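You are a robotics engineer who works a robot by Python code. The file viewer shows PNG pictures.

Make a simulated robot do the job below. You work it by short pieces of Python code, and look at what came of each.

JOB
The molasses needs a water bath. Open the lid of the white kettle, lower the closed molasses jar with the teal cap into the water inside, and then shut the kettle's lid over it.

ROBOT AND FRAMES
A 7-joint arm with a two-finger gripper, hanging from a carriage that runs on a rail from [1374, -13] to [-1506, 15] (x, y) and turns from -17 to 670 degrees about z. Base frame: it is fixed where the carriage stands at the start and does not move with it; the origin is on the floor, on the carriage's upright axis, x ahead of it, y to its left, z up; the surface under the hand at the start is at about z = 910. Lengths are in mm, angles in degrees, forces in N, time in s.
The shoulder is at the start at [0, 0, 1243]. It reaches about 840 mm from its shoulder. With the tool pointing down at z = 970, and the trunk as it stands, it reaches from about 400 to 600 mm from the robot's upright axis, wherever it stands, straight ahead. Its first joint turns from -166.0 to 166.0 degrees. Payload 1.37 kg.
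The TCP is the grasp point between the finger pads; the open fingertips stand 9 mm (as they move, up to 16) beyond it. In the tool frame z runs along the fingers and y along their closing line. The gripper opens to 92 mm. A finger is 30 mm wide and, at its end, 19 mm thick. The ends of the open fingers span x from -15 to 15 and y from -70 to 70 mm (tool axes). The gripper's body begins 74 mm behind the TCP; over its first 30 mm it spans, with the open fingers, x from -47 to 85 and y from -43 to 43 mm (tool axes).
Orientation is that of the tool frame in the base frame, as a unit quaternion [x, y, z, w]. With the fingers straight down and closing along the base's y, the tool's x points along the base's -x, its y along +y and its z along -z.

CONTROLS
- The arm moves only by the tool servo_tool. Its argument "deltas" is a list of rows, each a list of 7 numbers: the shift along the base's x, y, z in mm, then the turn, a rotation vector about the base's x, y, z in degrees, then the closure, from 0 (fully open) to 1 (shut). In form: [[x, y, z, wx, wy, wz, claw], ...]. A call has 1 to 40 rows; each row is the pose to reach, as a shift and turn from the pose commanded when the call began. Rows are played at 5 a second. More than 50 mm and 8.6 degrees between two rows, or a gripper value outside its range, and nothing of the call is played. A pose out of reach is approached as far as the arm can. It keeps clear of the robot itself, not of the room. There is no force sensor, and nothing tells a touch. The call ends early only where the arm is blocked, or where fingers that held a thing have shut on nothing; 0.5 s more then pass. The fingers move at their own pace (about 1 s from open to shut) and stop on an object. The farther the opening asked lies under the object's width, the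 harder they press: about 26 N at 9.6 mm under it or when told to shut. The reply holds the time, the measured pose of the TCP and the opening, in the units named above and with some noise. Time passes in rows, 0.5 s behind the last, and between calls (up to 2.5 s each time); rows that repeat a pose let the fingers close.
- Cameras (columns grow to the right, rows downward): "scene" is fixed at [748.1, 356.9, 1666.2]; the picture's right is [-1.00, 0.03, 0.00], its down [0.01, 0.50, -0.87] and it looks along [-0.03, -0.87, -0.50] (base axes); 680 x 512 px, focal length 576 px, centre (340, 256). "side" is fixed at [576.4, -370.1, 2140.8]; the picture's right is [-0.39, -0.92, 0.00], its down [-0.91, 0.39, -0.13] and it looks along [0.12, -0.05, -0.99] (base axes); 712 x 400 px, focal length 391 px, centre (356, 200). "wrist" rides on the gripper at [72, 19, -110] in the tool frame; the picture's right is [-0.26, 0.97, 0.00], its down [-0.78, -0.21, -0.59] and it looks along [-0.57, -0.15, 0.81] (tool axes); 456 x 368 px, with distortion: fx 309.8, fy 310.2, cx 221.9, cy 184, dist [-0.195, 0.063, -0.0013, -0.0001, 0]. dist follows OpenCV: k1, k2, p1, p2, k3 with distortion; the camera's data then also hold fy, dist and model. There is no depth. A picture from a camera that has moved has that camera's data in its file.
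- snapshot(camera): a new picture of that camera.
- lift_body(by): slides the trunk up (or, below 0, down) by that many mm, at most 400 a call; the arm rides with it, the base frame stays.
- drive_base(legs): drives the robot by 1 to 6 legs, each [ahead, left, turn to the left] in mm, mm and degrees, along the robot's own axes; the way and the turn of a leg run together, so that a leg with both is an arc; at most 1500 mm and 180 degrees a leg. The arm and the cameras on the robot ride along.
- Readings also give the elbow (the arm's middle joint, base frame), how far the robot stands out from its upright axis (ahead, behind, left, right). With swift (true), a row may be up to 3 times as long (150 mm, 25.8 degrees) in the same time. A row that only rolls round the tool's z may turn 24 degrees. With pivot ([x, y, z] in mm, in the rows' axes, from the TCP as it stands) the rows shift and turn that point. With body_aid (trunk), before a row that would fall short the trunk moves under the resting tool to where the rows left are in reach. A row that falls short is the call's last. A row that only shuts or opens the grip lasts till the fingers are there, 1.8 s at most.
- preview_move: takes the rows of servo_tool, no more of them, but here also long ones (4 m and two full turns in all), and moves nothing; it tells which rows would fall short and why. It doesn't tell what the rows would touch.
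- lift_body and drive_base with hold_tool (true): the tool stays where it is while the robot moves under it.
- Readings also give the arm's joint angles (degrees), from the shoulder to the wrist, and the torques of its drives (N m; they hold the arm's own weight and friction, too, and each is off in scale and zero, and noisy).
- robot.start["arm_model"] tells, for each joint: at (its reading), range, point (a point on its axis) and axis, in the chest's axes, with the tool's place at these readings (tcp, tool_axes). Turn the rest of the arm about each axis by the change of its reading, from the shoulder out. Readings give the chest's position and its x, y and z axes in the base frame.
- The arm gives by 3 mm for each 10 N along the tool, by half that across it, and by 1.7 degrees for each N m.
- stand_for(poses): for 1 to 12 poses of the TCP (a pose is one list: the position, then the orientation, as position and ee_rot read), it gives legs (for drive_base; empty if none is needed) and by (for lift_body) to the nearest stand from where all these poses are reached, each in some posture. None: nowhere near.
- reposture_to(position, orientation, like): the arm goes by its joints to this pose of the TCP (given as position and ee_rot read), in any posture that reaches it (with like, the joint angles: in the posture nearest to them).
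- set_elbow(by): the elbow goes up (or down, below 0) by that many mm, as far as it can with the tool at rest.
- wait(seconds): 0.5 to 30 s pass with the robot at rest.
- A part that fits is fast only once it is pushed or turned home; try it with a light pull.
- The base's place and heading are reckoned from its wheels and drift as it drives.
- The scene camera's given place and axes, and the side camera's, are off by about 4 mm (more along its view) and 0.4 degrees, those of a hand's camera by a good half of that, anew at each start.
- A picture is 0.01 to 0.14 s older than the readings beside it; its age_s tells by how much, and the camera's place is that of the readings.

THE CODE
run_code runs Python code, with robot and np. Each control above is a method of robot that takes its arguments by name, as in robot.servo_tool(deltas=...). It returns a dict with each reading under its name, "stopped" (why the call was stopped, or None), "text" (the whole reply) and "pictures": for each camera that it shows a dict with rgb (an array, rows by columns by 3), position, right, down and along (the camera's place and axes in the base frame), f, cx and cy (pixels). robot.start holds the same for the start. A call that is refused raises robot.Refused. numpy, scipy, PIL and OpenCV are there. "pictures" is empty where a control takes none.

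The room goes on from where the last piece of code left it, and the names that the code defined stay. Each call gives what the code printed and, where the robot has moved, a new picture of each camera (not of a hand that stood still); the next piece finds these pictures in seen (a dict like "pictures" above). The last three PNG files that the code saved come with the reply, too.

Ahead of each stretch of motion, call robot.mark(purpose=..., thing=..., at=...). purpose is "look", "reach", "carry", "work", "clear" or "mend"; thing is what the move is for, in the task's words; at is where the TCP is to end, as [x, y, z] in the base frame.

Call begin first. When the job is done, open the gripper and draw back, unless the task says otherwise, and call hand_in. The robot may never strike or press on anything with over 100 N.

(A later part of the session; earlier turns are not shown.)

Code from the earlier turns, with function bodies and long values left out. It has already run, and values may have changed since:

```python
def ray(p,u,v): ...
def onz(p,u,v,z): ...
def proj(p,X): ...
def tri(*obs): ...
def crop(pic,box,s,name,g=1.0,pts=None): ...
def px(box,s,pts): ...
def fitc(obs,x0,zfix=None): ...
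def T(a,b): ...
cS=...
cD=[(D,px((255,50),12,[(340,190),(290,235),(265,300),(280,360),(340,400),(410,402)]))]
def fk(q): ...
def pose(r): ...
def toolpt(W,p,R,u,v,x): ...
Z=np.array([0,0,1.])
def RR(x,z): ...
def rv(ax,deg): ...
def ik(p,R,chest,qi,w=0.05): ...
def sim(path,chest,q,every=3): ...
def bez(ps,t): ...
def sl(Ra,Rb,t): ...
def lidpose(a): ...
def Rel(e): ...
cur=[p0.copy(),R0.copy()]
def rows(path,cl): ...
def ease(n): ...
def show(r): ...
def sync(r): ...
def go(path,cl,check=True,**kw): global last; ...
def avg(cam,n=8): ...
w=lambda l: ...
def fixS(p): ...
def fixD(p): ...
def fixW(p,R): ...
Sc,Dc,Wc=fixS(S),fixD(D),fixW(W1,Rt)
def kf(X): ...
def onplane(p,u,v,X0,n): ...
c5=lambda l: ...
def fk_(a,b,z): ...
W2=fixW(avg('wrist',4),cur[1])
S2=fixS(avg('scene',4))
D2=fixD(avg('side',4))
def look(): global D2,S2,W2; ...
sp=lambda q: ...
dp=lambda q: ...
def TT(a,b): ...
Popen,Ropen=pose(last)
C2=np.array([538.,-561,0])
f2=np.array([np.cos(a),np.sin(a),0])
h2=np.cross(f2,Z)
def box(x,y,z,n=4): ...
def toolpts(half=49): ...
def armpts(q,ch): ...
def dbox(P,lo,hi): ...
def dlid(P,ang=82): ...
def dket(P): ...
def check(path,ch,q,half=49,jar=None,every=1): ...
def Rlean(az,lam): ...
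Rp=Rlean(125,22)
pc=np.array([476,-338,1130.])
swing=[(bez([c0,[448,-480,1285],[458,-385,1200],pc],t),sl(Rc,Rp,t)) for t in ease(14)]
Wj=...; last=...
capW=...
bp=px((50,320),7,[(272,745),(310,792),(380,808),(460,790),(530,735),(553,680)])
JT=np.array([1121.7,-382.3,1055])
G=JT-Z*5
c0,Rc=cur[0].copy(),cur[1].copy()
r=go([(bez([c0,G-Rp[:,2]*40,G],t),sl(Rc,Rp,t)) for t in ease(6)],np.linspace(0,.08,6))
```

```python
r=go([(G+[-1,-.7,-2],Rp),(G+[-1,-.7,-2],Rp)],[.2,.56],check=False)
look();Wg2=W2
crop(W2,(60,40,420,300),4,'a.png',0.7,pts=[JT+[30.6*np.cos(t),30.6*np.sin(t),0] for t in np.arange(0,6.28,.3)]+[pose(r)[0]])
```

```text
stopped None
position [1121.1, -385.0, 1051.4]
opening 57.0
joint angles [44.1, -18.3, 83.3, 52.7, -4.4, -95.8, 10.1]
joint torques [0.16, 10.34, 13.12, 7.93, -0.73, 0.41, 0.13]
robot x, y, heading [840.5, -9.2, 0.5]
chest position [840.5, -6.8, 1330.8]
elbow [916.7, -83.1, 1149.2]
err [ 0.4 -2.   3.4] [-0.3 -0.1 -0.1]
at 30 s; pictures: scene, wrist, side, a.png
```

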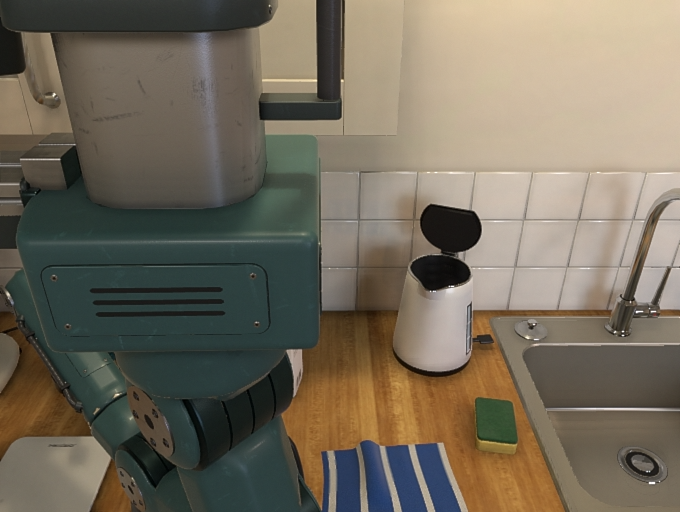

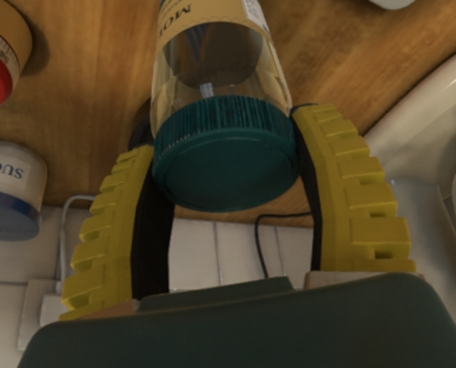

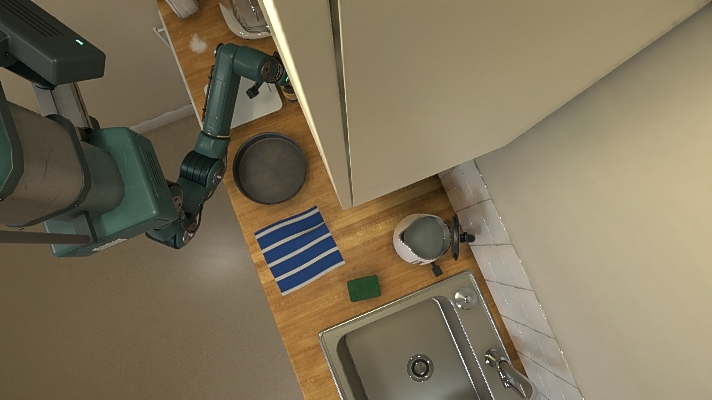

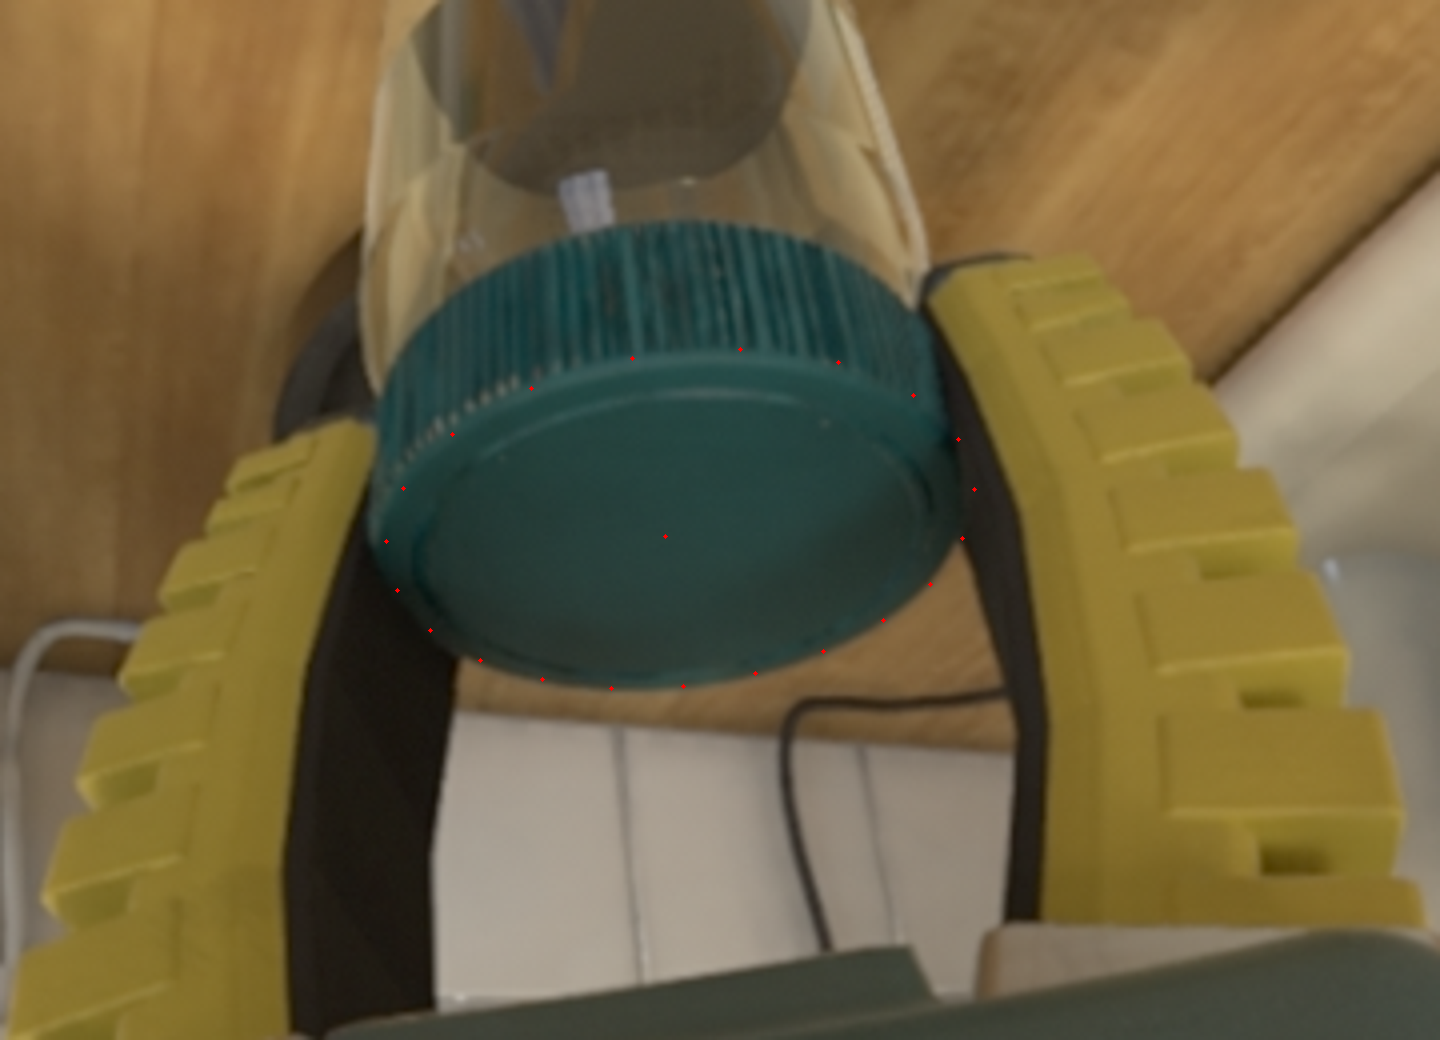

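```python
Pg,Rg=pose(last)
print('pan',fitc([(Sc,[(132,500),(150,456),(190,428),(228,422),(268,433),(291,470)]),(Dc,[(233,168),(245,142),(270,132),(297,142),(308,168),(297,194),(270,204),(243,194)])],[900,-250,950,110]))
robot.mark(purpose='carry',thing='molasses jar with the teal cap',at=[538,-565,1070])
c0=cur[0].copy();pe=np.array([1116,-345,1138.])
r=go([(bez([c0,c0+Z*65,pe],t),Rp) for t in ease(7)],.56)
look();Wg3=W2
crop(W2,(60,40,420,300),4,'a.png',0.7)
```

```text
pan (array([ 919. , -221.5,  946.6,  116.4]), np.float64(5.02266808182182))
stopped None
position [1114.5, -346.3, 1138.3]
opening 57.0
joint angles [40.5, -17.5, 90.2, 59.7, -5.7, -110.9, 11.8]
joint torques [-1.1, 12.94, 15.88, 8.6, -0.76, 0.92, 0.07]
robot x, y, heading [840.5, -9.2, 0.5]
chest position [840.2, -6.7, 1330.8]
elbow [928.3, -81.4, 1167.6]
err [-1.5 -1.3  0.3] [ 0.  -0.3 -0.1]
at 32 s; pictures: scene, wrist, side, a.png
```

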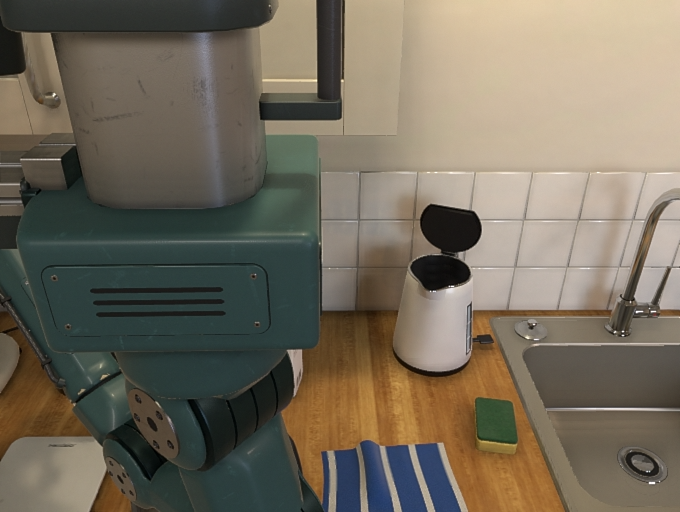

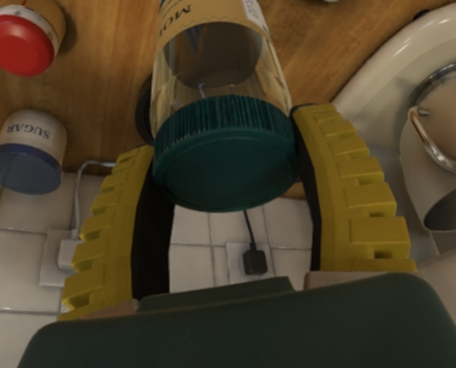

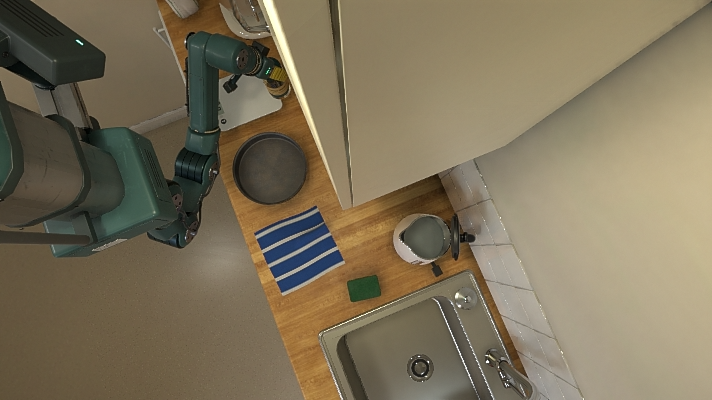

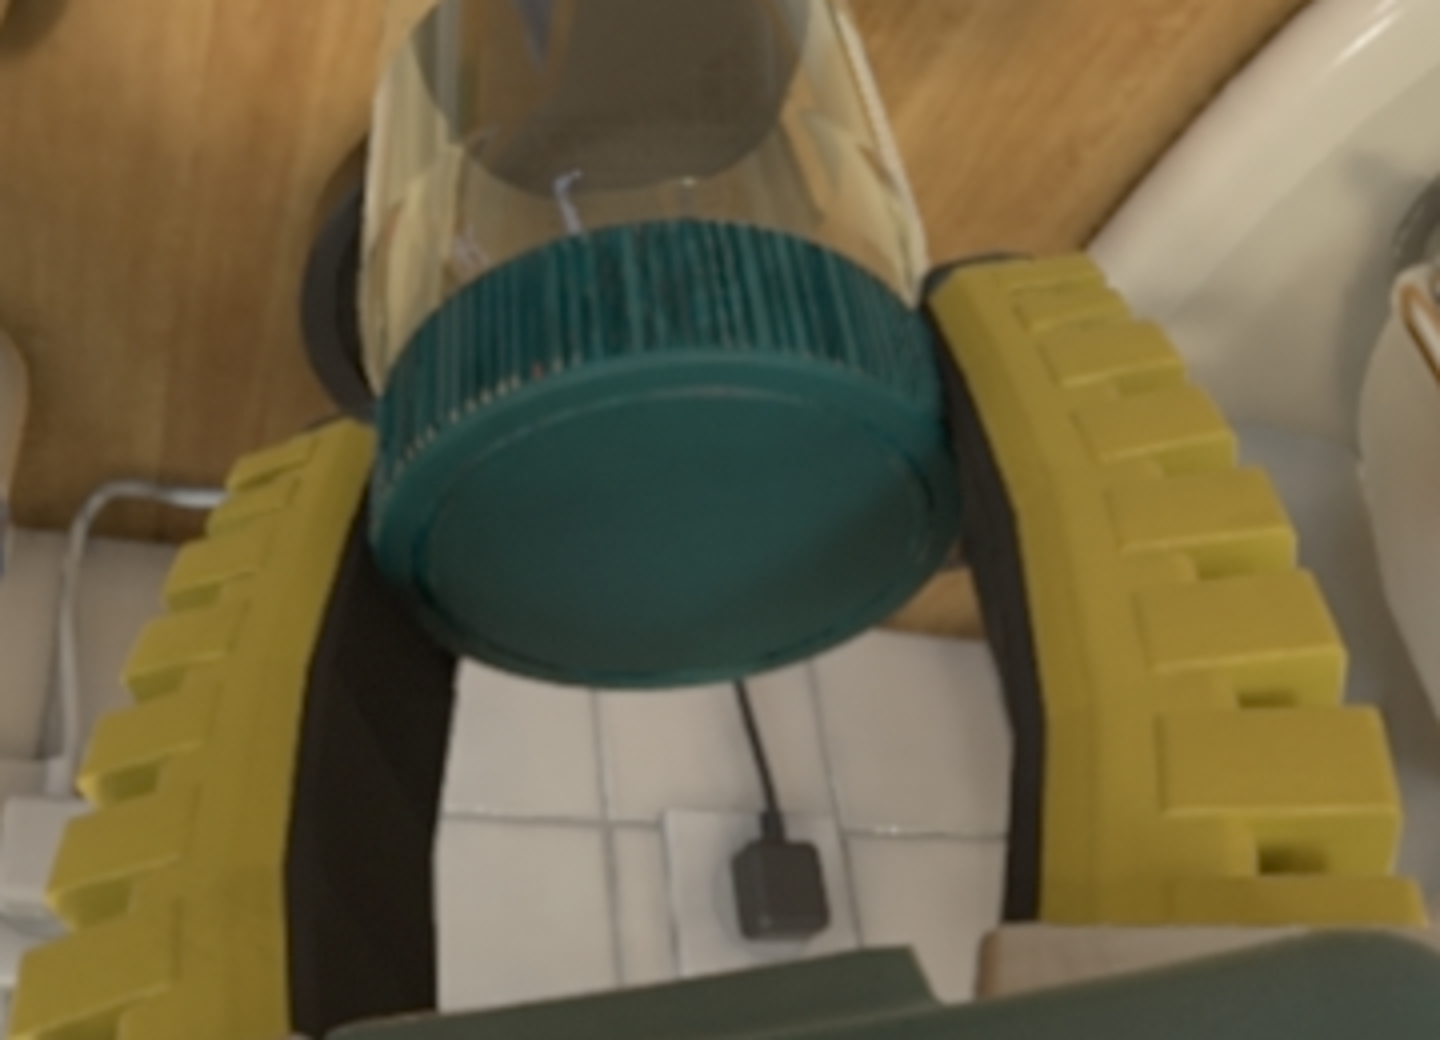

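```python
jar=(np.array([[33.3*np.cos(t),33.3*np.sin(t),z] for t in np.arange(0,6.28,.25) for z in np.linspace(-149,0,31)])+JT+[-1,-.7,0]-Pg)@Rg
qn=np.array(last['joint angles'])
for xb in (270,):
    ch=np.array([xb,-1,1331]);c0=cur[0]+[xb-840,6,0]
    PA=C2+14*f2-5*h2+Z*1265
    up=[(bez([c0,[548,-400,1205],[545,-420,1285],PA],t),Rlean(125-23*t,22)) for t in ease(14)]
    q=check(up,ch,qn,jar=jar)
    ins=[(C2+a*f2+b*h2+Z*z,Rlean(az,22)) for a,b,z,az in [(14,-4,1230,101),(14,-3,1200,99),(12,-3,1160,96),(6,-2,1120,94),(1,0,1095,94),(-4,2,1075,94),(-8,4,1060,94)]]
    q=check(ins,ch,q,jar=jar)
    print(ik(Popen,Ropen,ch,np.array([80,42,53,15,76,-64,14.])))
```

```text
0 [ 546. -347. 1147.] [  41.  -14.   90.   57.   -6. -112.   12.] e0 cup 146 tap 348 milk 219 lid 195 ket 116.1 jar lid 212 ket 113
1 [ 546. -356. 1158.] [  42.  -10.   90.   54.   -6. -112.   12.] e0 cup 135 tap 346 milk 214 lid 185 ket 112.4 jar lid 201 ket 105
2 [ 547. -367. 1172.] [  42.   -5.   89.   51.   -7. -113.   13.] e0 cup 123 tap 345 milk 210 lid 174 ket 110.8 jar lid 190 ket 96
3 [ 547. -378. 1187.] [  43.    0.   88.   48.   -7. -114.   13.] e0 cup 110 tap 345 milk 207 lid 162 ket 112.3 jar lid 178 ket 86
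4 [ 546. -390. 1203.] [  44.    6.   87.   43.   -7. -115.   14.] e0 cup 96 tap 345 milk 206 lid 151 ket 116.8 jar lid 166 ket 73
5 [ 546. -404. 1219.] [  45.   11.   87.   38.   -8. -115.   15.] e0 cup 84 tap 346 milk 208 lid 139 ket 123.7 jar lid 154 ket 60
6 [ 545. -418. 1234.] [  46.   18.   85.   34.   -8. -115.   15.] e0 cup 70 tap 347 milk 211 lid 128 ket 131.5 jar lid 140 ket 46
7 [ 545. -434. 1247.] [  48.   24.   81.   30.   -8. -115.   16.] e0 cup 54 tap 348 milk 216 lid 117 ket 138.3 jar lid 124 ket 30
8 [ 544. -452. 1257.] [  49.   30.   77.   27.   -9. -114.   17.] e0 cup 39 tap 349 milk 218 lid 104 ket 142.0 jar lid 108 ket 13
9 [ 543. -471. 1264.] [  50.   36.   73.   24.   -9. -112.   17.] e0 cup 30 tap 349 milk 219 lid 91 ket 143.4 jar lid 90 ket 13
10 [ 542. -491. 1267.] [  52.   42.   68.   21.   -9. -110.   18.] e0 cup 28 tap 346 milk 220 lid 80 ket 143.7 jar lid 71 ket 17
11 [ 541. -512. 1268.] [  53.   48.   62.   18.   -9. -108.   19.] e0 cup 26 tap 344 milk 221 lid 69 ket 143.6 jar lid 52 ket 18
12 [ 540. -530. 1267.] [  54.   53.   57.   16.   -9. -105.   19.] e0 cup 25 tap 341 milk 222 lid 58 ket 142.5 jar lid 34 ket 17
13 [ 539. -546. 1265.] [  55.   58.   52.   14.   -9. -103.   20.] e0 cup 24 tap 339 milk 223 lid 50 ket 140.5 jar lid 19 ket 17
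0 [ 540. -547. 1230.] [  55.   51.   54.   16.   -9. -101.   21.] e0 cup 22 tap 333 milk 217 lid 20 ket 105.5 jar lid 19 ket 7
1 [ 541. -547. 1200.] [ 54.  47.  55.  17. -10. -99.  23.] e0 cup 20 tap 330 milk 210 lid 9 ket 75.5 jar lid 19 ket 8
2 [ 540. -549. 1160.] [ 54.  42.  54.  19. -11. -95.  27.] e0 cup 38 tap 328 milk 208 lid 14 ket 35.5 jar lid 22 ket 9
3 [ 539. -555. 1120.] [ 55.  39.  52.  19. -11. -91.  29.] e0 cup 73 tap 325 milk 209 lid 18 ket 2.9 jar lid 22 ket 14
4 [ 538. -560. 1095.] [ 55.  39.  50.  18. -11. -88.  30.] e0 cup 97 tap 323 milk 201 lid 18 ket 1.6 jar lid 24 ket 20
5 [ 538. -565. 1075.] [ 55.  39.  47.  18. -11. -85.  30.] e0 cup 117 tap 322 milk 191 lid 16 ket 2.4 jar lid 37 ket 22
6 [ 539. -570. 1060.] [ 55.  40.  45.  17. -11. -82.  30.] e0 cup 132 tap 321 milk 184 lid 14 ket 3.3 jar lid 48 ket 19
(array([ 86.8,  36.7,  48.3,  17.2,  83.1, -69.6,   3.4]), np.float64(0.01558690151486148))
at 32 s; pictures: none, as the robot has not moved
```

```python
r=robot.drive_base(legs=[[-570,10,0]]);print(r['text']);sync(r);last=r
if abs(r['chest position'][0]-270)<20:
    c0,Rc=cur[0].copy(),cur[1].copy()
    up=[(bez([c0,[542,-402,1208],[532,-420,1294],PA],t),Rlean(125-23*t,22+3*np.sin(np.pi*min(1,t*1.2)))) for t in ease(14)]
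    q=check(up,r['chest position'],np.array(r['joint angles']),jar=jar)
    r=go(up,.56)
    look()
    crop(W2,(0,0,456,368),3,'a.png',0.6);crop(S2,(370,130,560,330),5,'b.png',0.6);crop(D2,(330,180,490,300),7,'c.png',0.6)
```

```text
time_s: 50.3
position: [553.4, -342.5, 1138.1]
ee_rot: [0.454, 0.87, -0.087, 0.169]
opening: 57.0
joint angles: [40.6, -16.7, 88.8, 60.8, -5.8, -111.5, 11.7]
joint torques: [-0.94, 13.21, 15.41, 9.41, -0.67, 1.03, 0.13]
elbow: [367.3, -76.5, 1167.7]
trunk travel left (down, up): [-450.0, 210.0]
robot x, y, heading: [279.3, -1.2, 0.3]
stands out: [339.0, 113.0, 106.0, 380.0]
chest position: [279.5, -2.6, 1332.5]
chest axes: [[1.0, 0.0055, -0.0003], [-0.0055, 1.0, 0.0001], [0.0003, -0.0001, 1.0]]
0 [ 552. -350. 1147.] [  41.  -14.   89.   59.   -6. -112.   11.] e0 cup 141 tap 351 milk 212 lid 193 ket 111.9 jar lid 210 ket 110
1 [ 550. -359. 1159.] [  42.  -12.   89.   58.   -6. -112.   12.] e0 cup 134 tap 349 milk 209 lid 182 ket 109.3 jar lid 199 ket 100
2 [ 548. -369. 1174.] [  43.   -8.   89.   55.   -7. -113.   12.] e0 cup 126 tap 345 milk 207 lid 171 ket 109.4 jar lid 188 ket 90
3 [ 546. -381. 1190.] [  44.   -4.   88.   53.   -7. -114.   12.] e0 cup 116 tap 342 milk 207 lid 159 ket 112.8 jar lid 176 ket 79
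4 [ 543. -392. 1207.] [  45.    1.   88.   50.   -8. -114.   12.] e0 cup 105 tap 341 milk 209 lid 148 ket 119.4 jar lid 163 ket 67
5 [ 541. -405. 1223.] [  46.    7.   87.   46.   -8. -115.   13.] e0 cup 94 tap 340 milk 213 lid 137 ket 127.9 jar lid 150 ket 53
6 [ 539. -419. 1239.] [  47.   13.   86.   40.   -9. -115.   14.] e0 cup 79 tap 340 milk 219 lid 127 ket 136.7 jar lid 135 ket 39
7 [ 538. -435. 1252.] [  49.   19.   83.   36.   -9. -115.   14.] e0 cup 63 tap 341 milk 222 lid 117 ket 143.3 jar lid 120 ket 24
8 [ 537. -452. 1261.] [  50.   26.   79.   31.   -9. -115.   15.] e0 cup 47 tap 342 milk 223 lid 106 ket 146.6 jar lid 104 ket 15
9 [ 537. -471. 1268.] [  52.   33.   75.   27.   -9. -114.   16.] e0 cup 36 tap 344 milk 224 lid 93 ket 147.7 jar lid 86 ket 18
10 [ 537. -492. 1271.] [  53.   40.   69.   24.   -8. -112.   17.] e0 cup 33 tap 344 milk 225 lid 81 ket 147.0 jar lid 69 ket 20
11 [ 537. -512. 1270.] [  54.   46.   64.   21.   -8. -110.   17.] e0 cup 29 tap 344 milk 224 lid 70 ket 145.9 jar lid 50 ket 20
12 [ 538. -530. 1268.] [  55.   51.   59.   18.   -8. -107.   18.] e0 cup 26 tap 342 milk 223 lid 59 ket 143.6 jar lid 33 ket 18
13 [ 539. -546. 1265.] [  56.   55.   54.   16.   -8. -104.   19.] e0 cup 24 tap 341 milk 223 lid 50 ket 140.5 jar lid 19 ket 17
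stopped None
position [538.2, -544.3, 1268.2]
opening 57.0
joint angles [56.0, 55.4, 54.1, 16.0, -8.4, -104.8, 18.7]
joint torques [-1.49, 24.43, 14.84, 9.42, -0.86, 1.0, 0.15]
robot x, y, heading [279.4, -1.2, 0.3]
chest position [279.4, -3.5, 1329.3]
elbow [427.7, -220.9, 1327.0]
err [-0.7  1.9  3.2] [-0.1 -0.1  0.1]
at 54 s; pictures: scene, wrist, side, a.png, b.png, c.png
```

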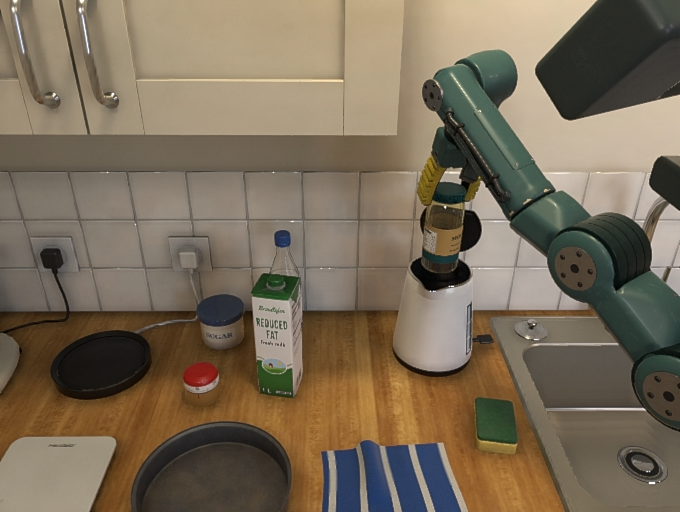

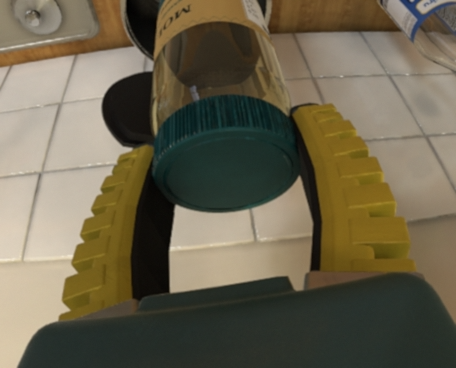

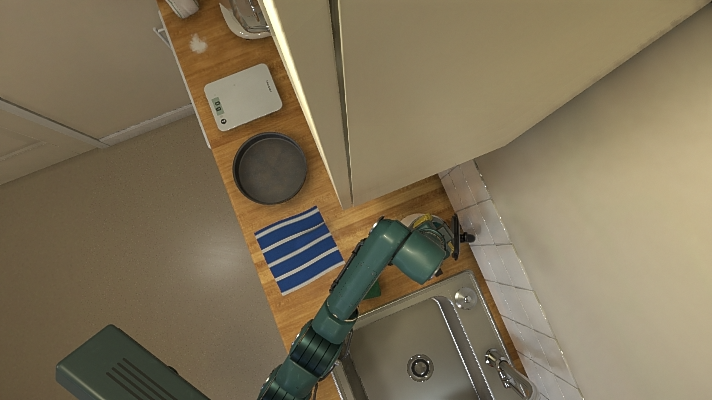

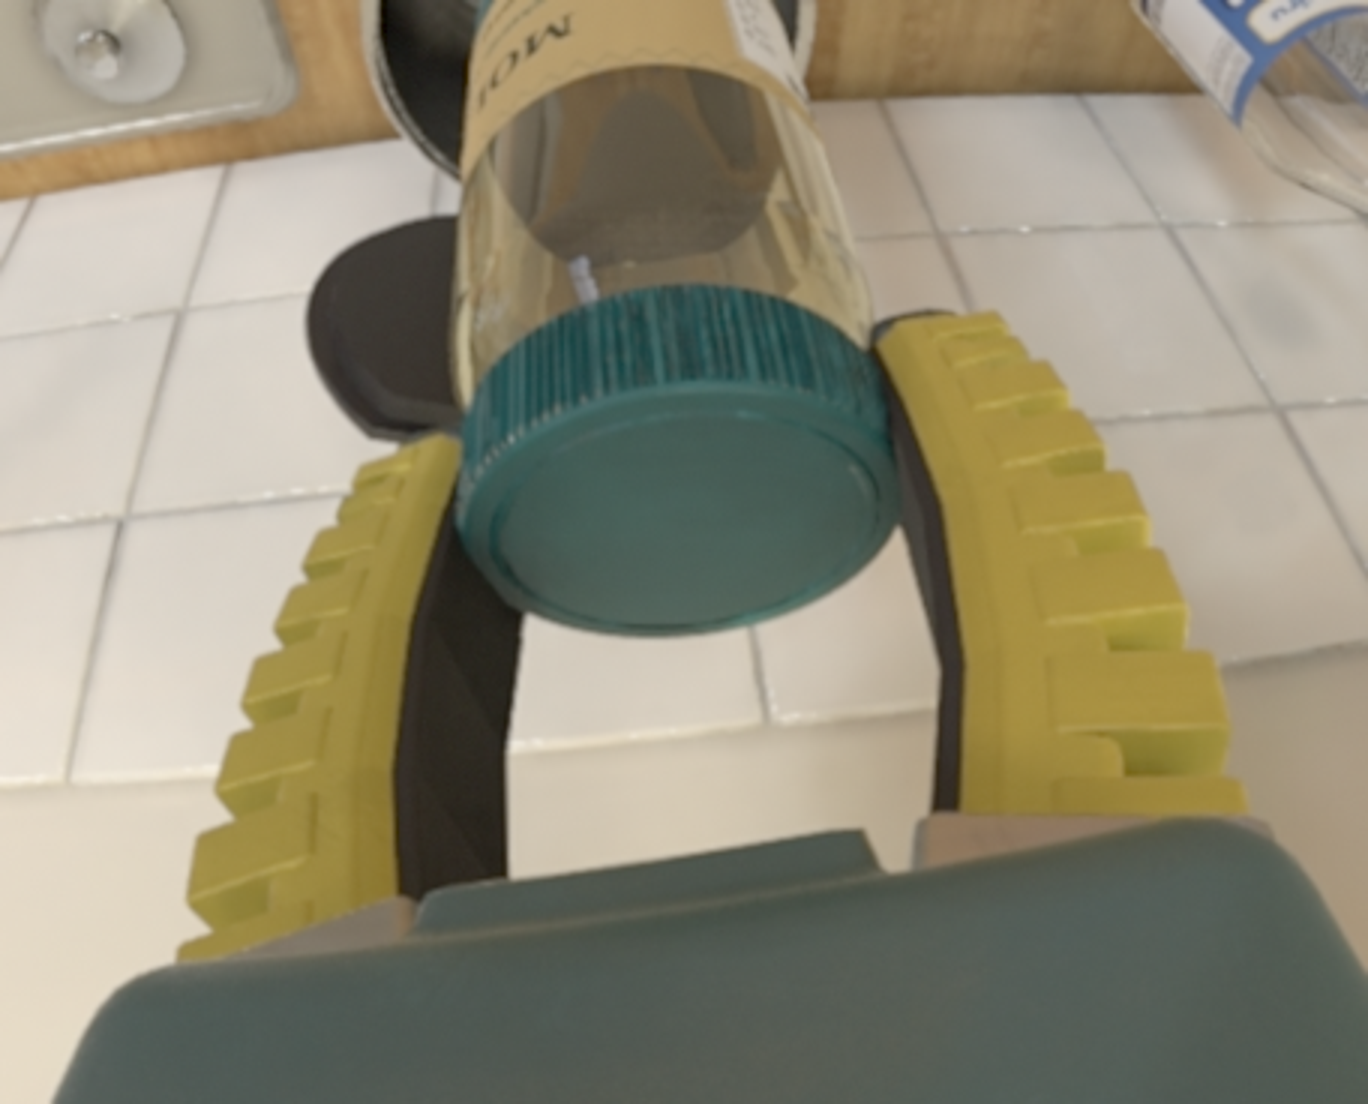

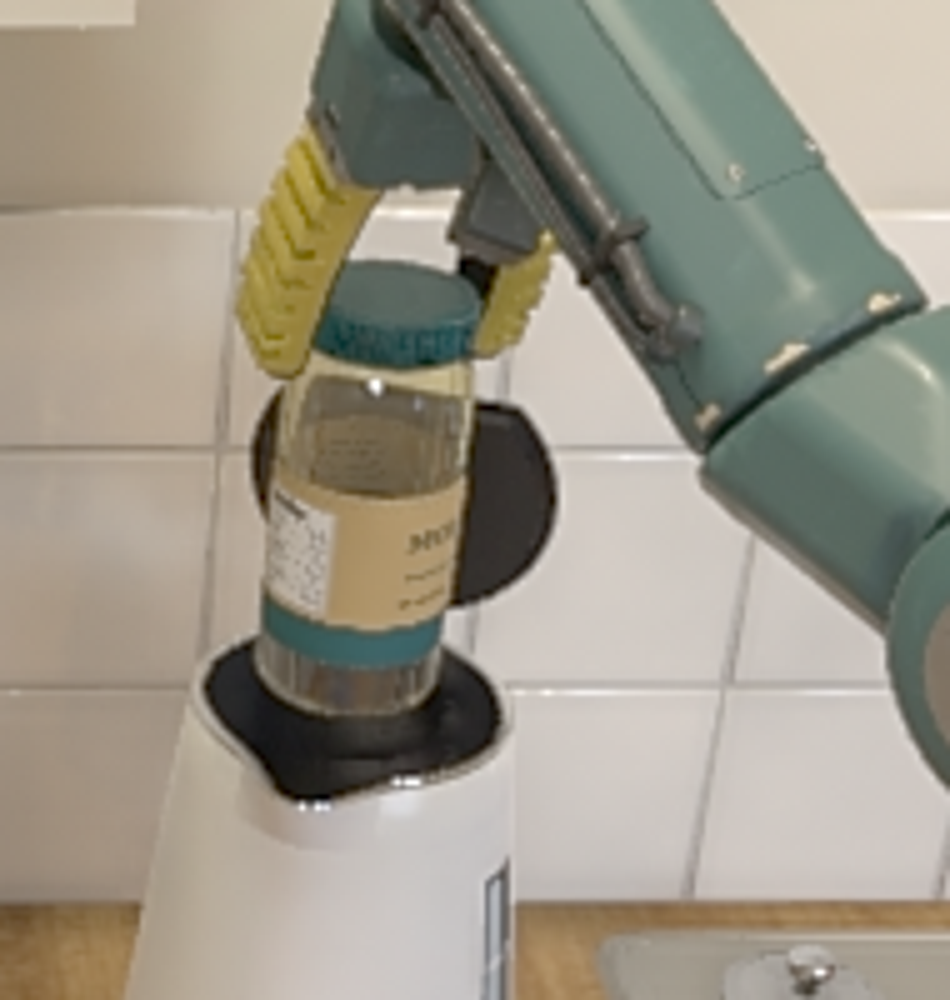

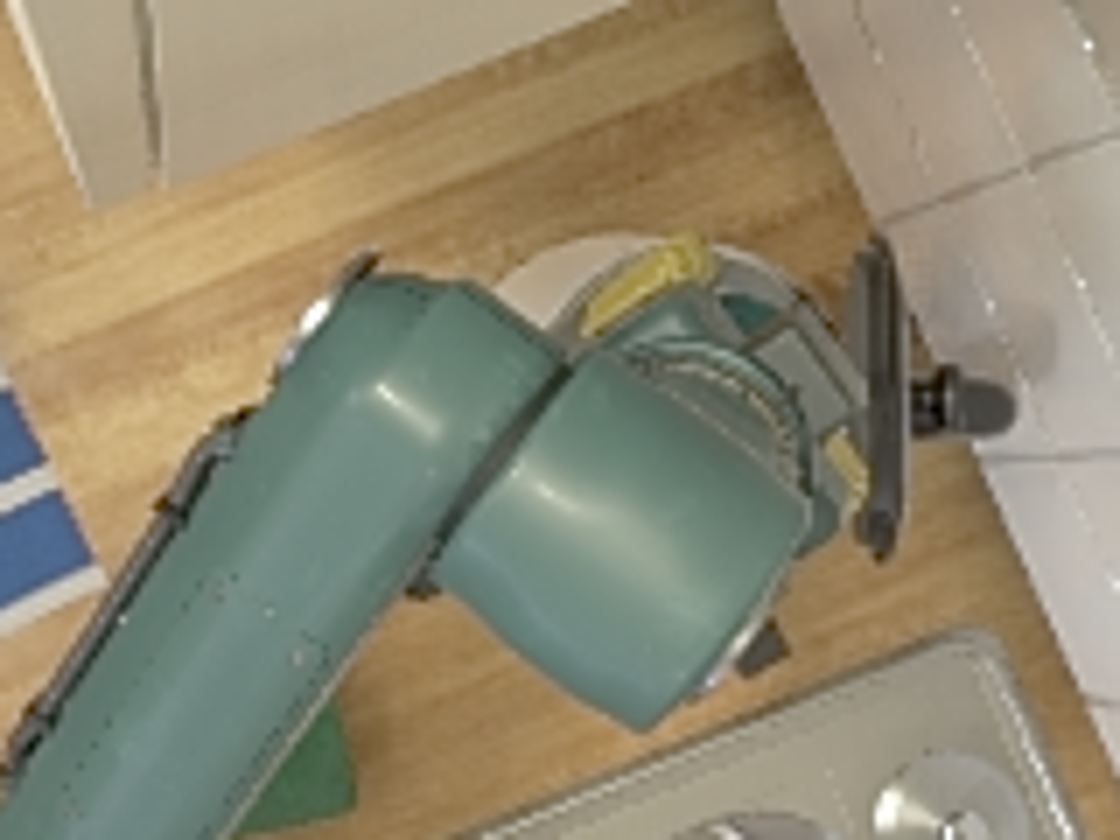

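```python
def circ(c,r,n=30): return np.array([np.array(c)+[r*np.cos(t),r*np.sin(t),0] for t in np.linspace(0,2*np.pi,n,endpoint=False)])
def overlay():
    p,R=pose(last);J=p+jar@R.T
    pts=np.r_[circ(C2+Z*1100,55.2),J[0::31],J[30::31]]
    crop(W2,(0,0,456,368),3,'a.png',0.5,pts=pts);crop(S2,(390,160,500,310),8,'b.png',0.6,pts=pts);crop(D2,(380,190,490,290),8,'c.png',0.6,pts=pts)
overlay()
print(fitc([(W2,w([(382,5),(386,50),(402,98),(428,135),(455,160),(798,5),(795,40)]))],[540,-560,1100,55],1100))
print(fitc([(S2,px((370,130),5,[(254,660),(268,690),(305,710),(360,719),(410,710),(438,682)]))],[540,-545,1123,33],1123))
```

```text
(array([ 533.3, -558.6, 1100.1,   55.5]), np.float64(0.18131758839772516))
(array([ 545.5, -543.1, 1119. ,   33.5]), np.float64(0.24235792051110394))
at 54 s; pictures: a.png, b.png, c.png
```

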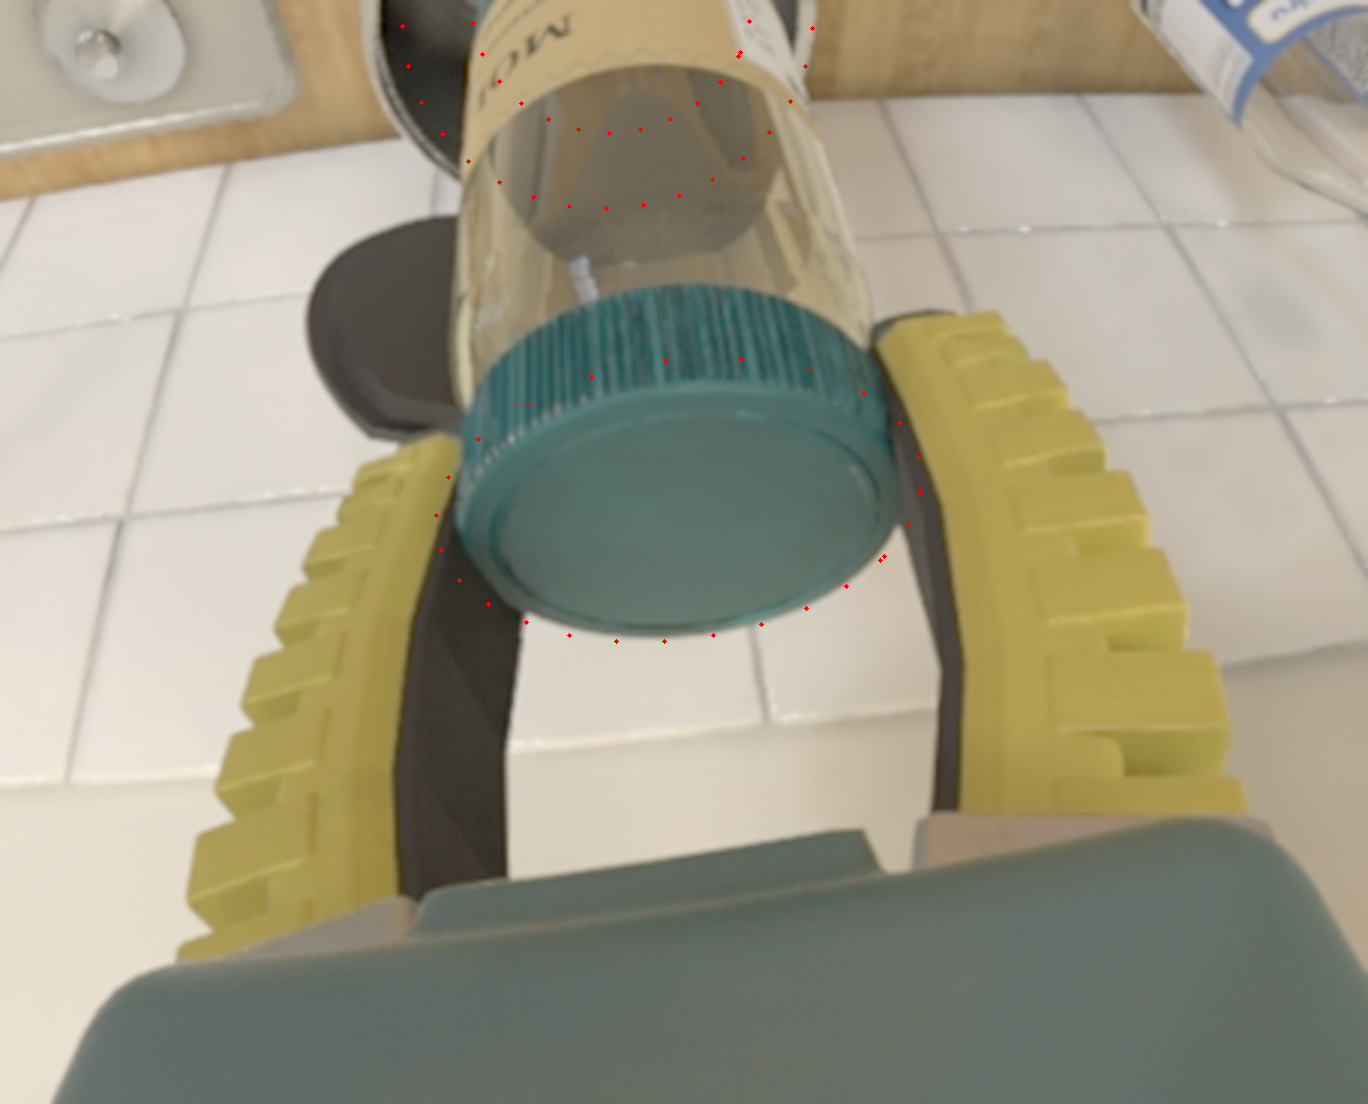

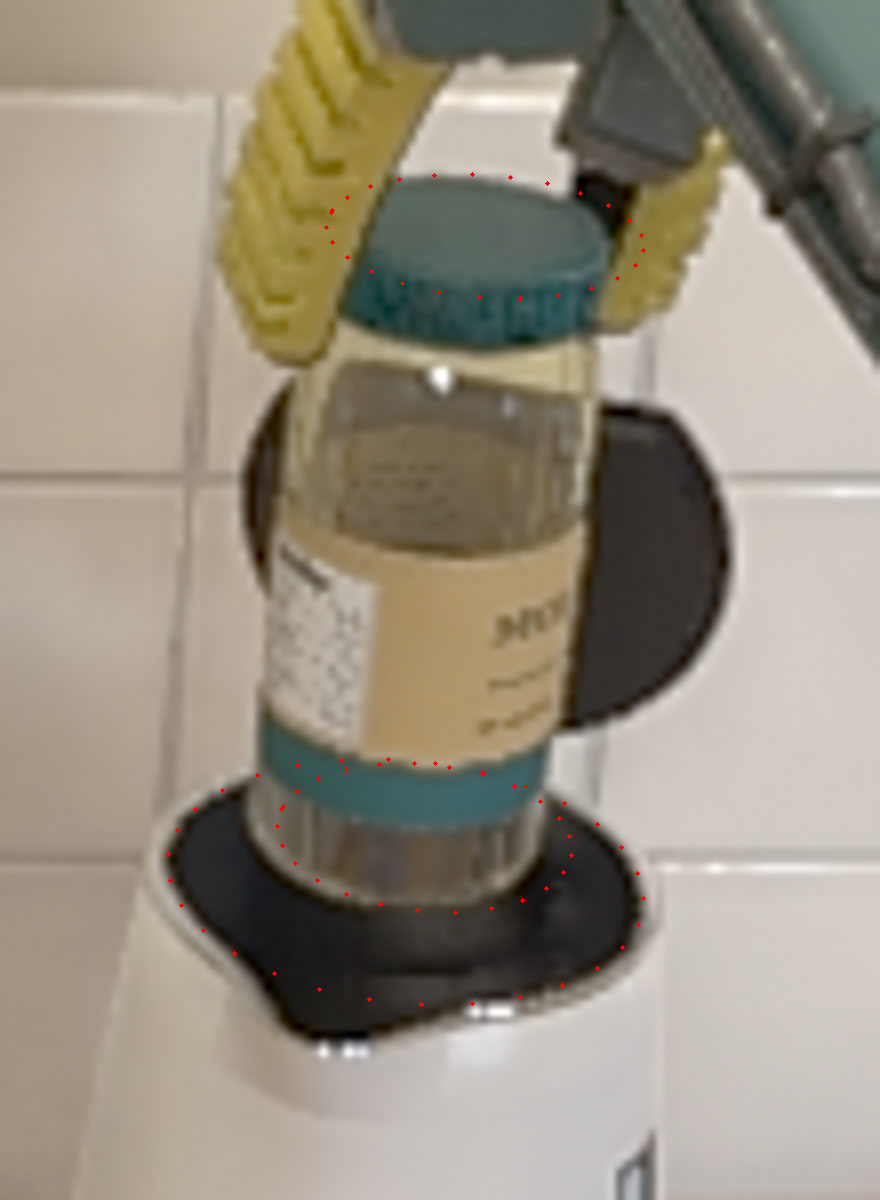

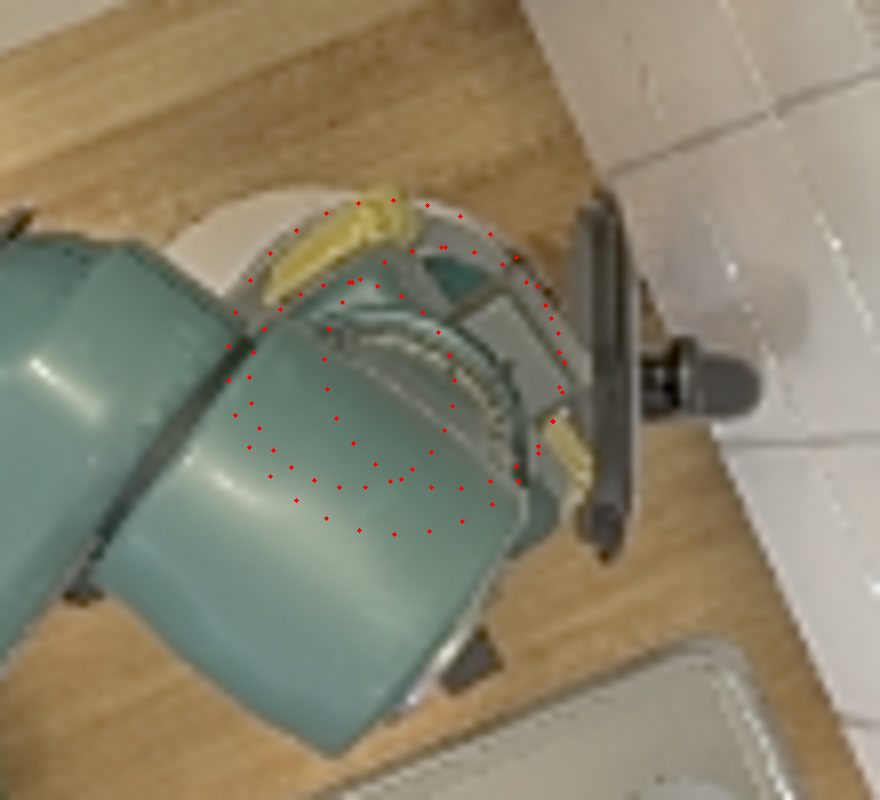

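```python
C2=np.array([533.3,-560,0]);H2=C2-61.7*f2+Z*1105.5
cur[0]=cur[0]+[-.7,1.5,2.5]
TAB=np.array([(1050,-10,5,94),(1060,-8,4,94),(1075,-4,2,94),(1095,1,-.5,94),(1120,6,-3,94),(1160,11,-3,96),(1200,14,-2,99),(1230,14,-2,101),(1268,16,-2,102)],float)
def inspose(z):
    a,b,az=[np.interp(z,TAB[:,0],TAB[:,i]) for i in (1,2,3)];return C2+a*f2+b*h2+Z*z,Rlean(az,22)
path=[inspose(1267.5+(1130-1267.5)*t) for t in ease(11)]
check(path,last['chest position'],np.array(last['joint angles']),jar=jar,every=2)
r=go(path,.56);look();overlay()
```

```text
0 [ 538. -545. 1260.] [  56.   54.   55.   17.   -9. -104.   19.] e0 cup 25 tap 339 milk 225 lid 46 ket 135.1 jar lid 21 ket 13
2 [ 537. -546. 1236.] [  56.   50.   56.   18.   -9. -103.   20.] e0 cup 25 tap 334 milk 222 lid 25 ket 111.7 jar lid 19 ket 8
4 [ 537. -546. 1207.] [  56.   45.   57.   19.   -9. -101.   22.] e0 cup 23 tap 330 milk 214 lid 8 ket 82.0 jar lid 19 ket 8
6 [ 536. -548. 1176.] [ 55.  41.  57.  21. -10. -98.  24.] e0 cup 31 tap 328 milk 212 lid 11 ket 51.1 jar lid 20 ket 10
8 [ 534. -550. 1148.] [ 55.  38.  56.  21. -11. -96.  26.] e0 cup 49 tap 326 milk 213 lid 13 ket 24.1 jar lid 21 ket 11
10 [ 533. -552. 1130.] [ 56.  36.  56.  21. -11. -94.  27.] e0 cup 65 tap 325 milk 214 lid 15 ket 6.9 jar lid 22 ket 13
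stopped None
position [536.4, -551.9, 1128.3]
opening 57.0
joint angles [55.8, 36.2, 55.9, 20.4, -10.6, -93.0, 27.4]
joint torques [-0.91, 23.88, 16.32, 9.96, -1.11, 0.97, 0.18]
robot x, y, heading [279.4, -1.2, 0.3]
chest position [279.3, -2.9, 1332.7]
elbow [419.2, -205.2, 1247.9]
err [ 3.   0.3 -1.7] [-0.  -0.2  0.4]
at 57 s; pictures: scene, wrist, side, a.png, b.png, c.png
```

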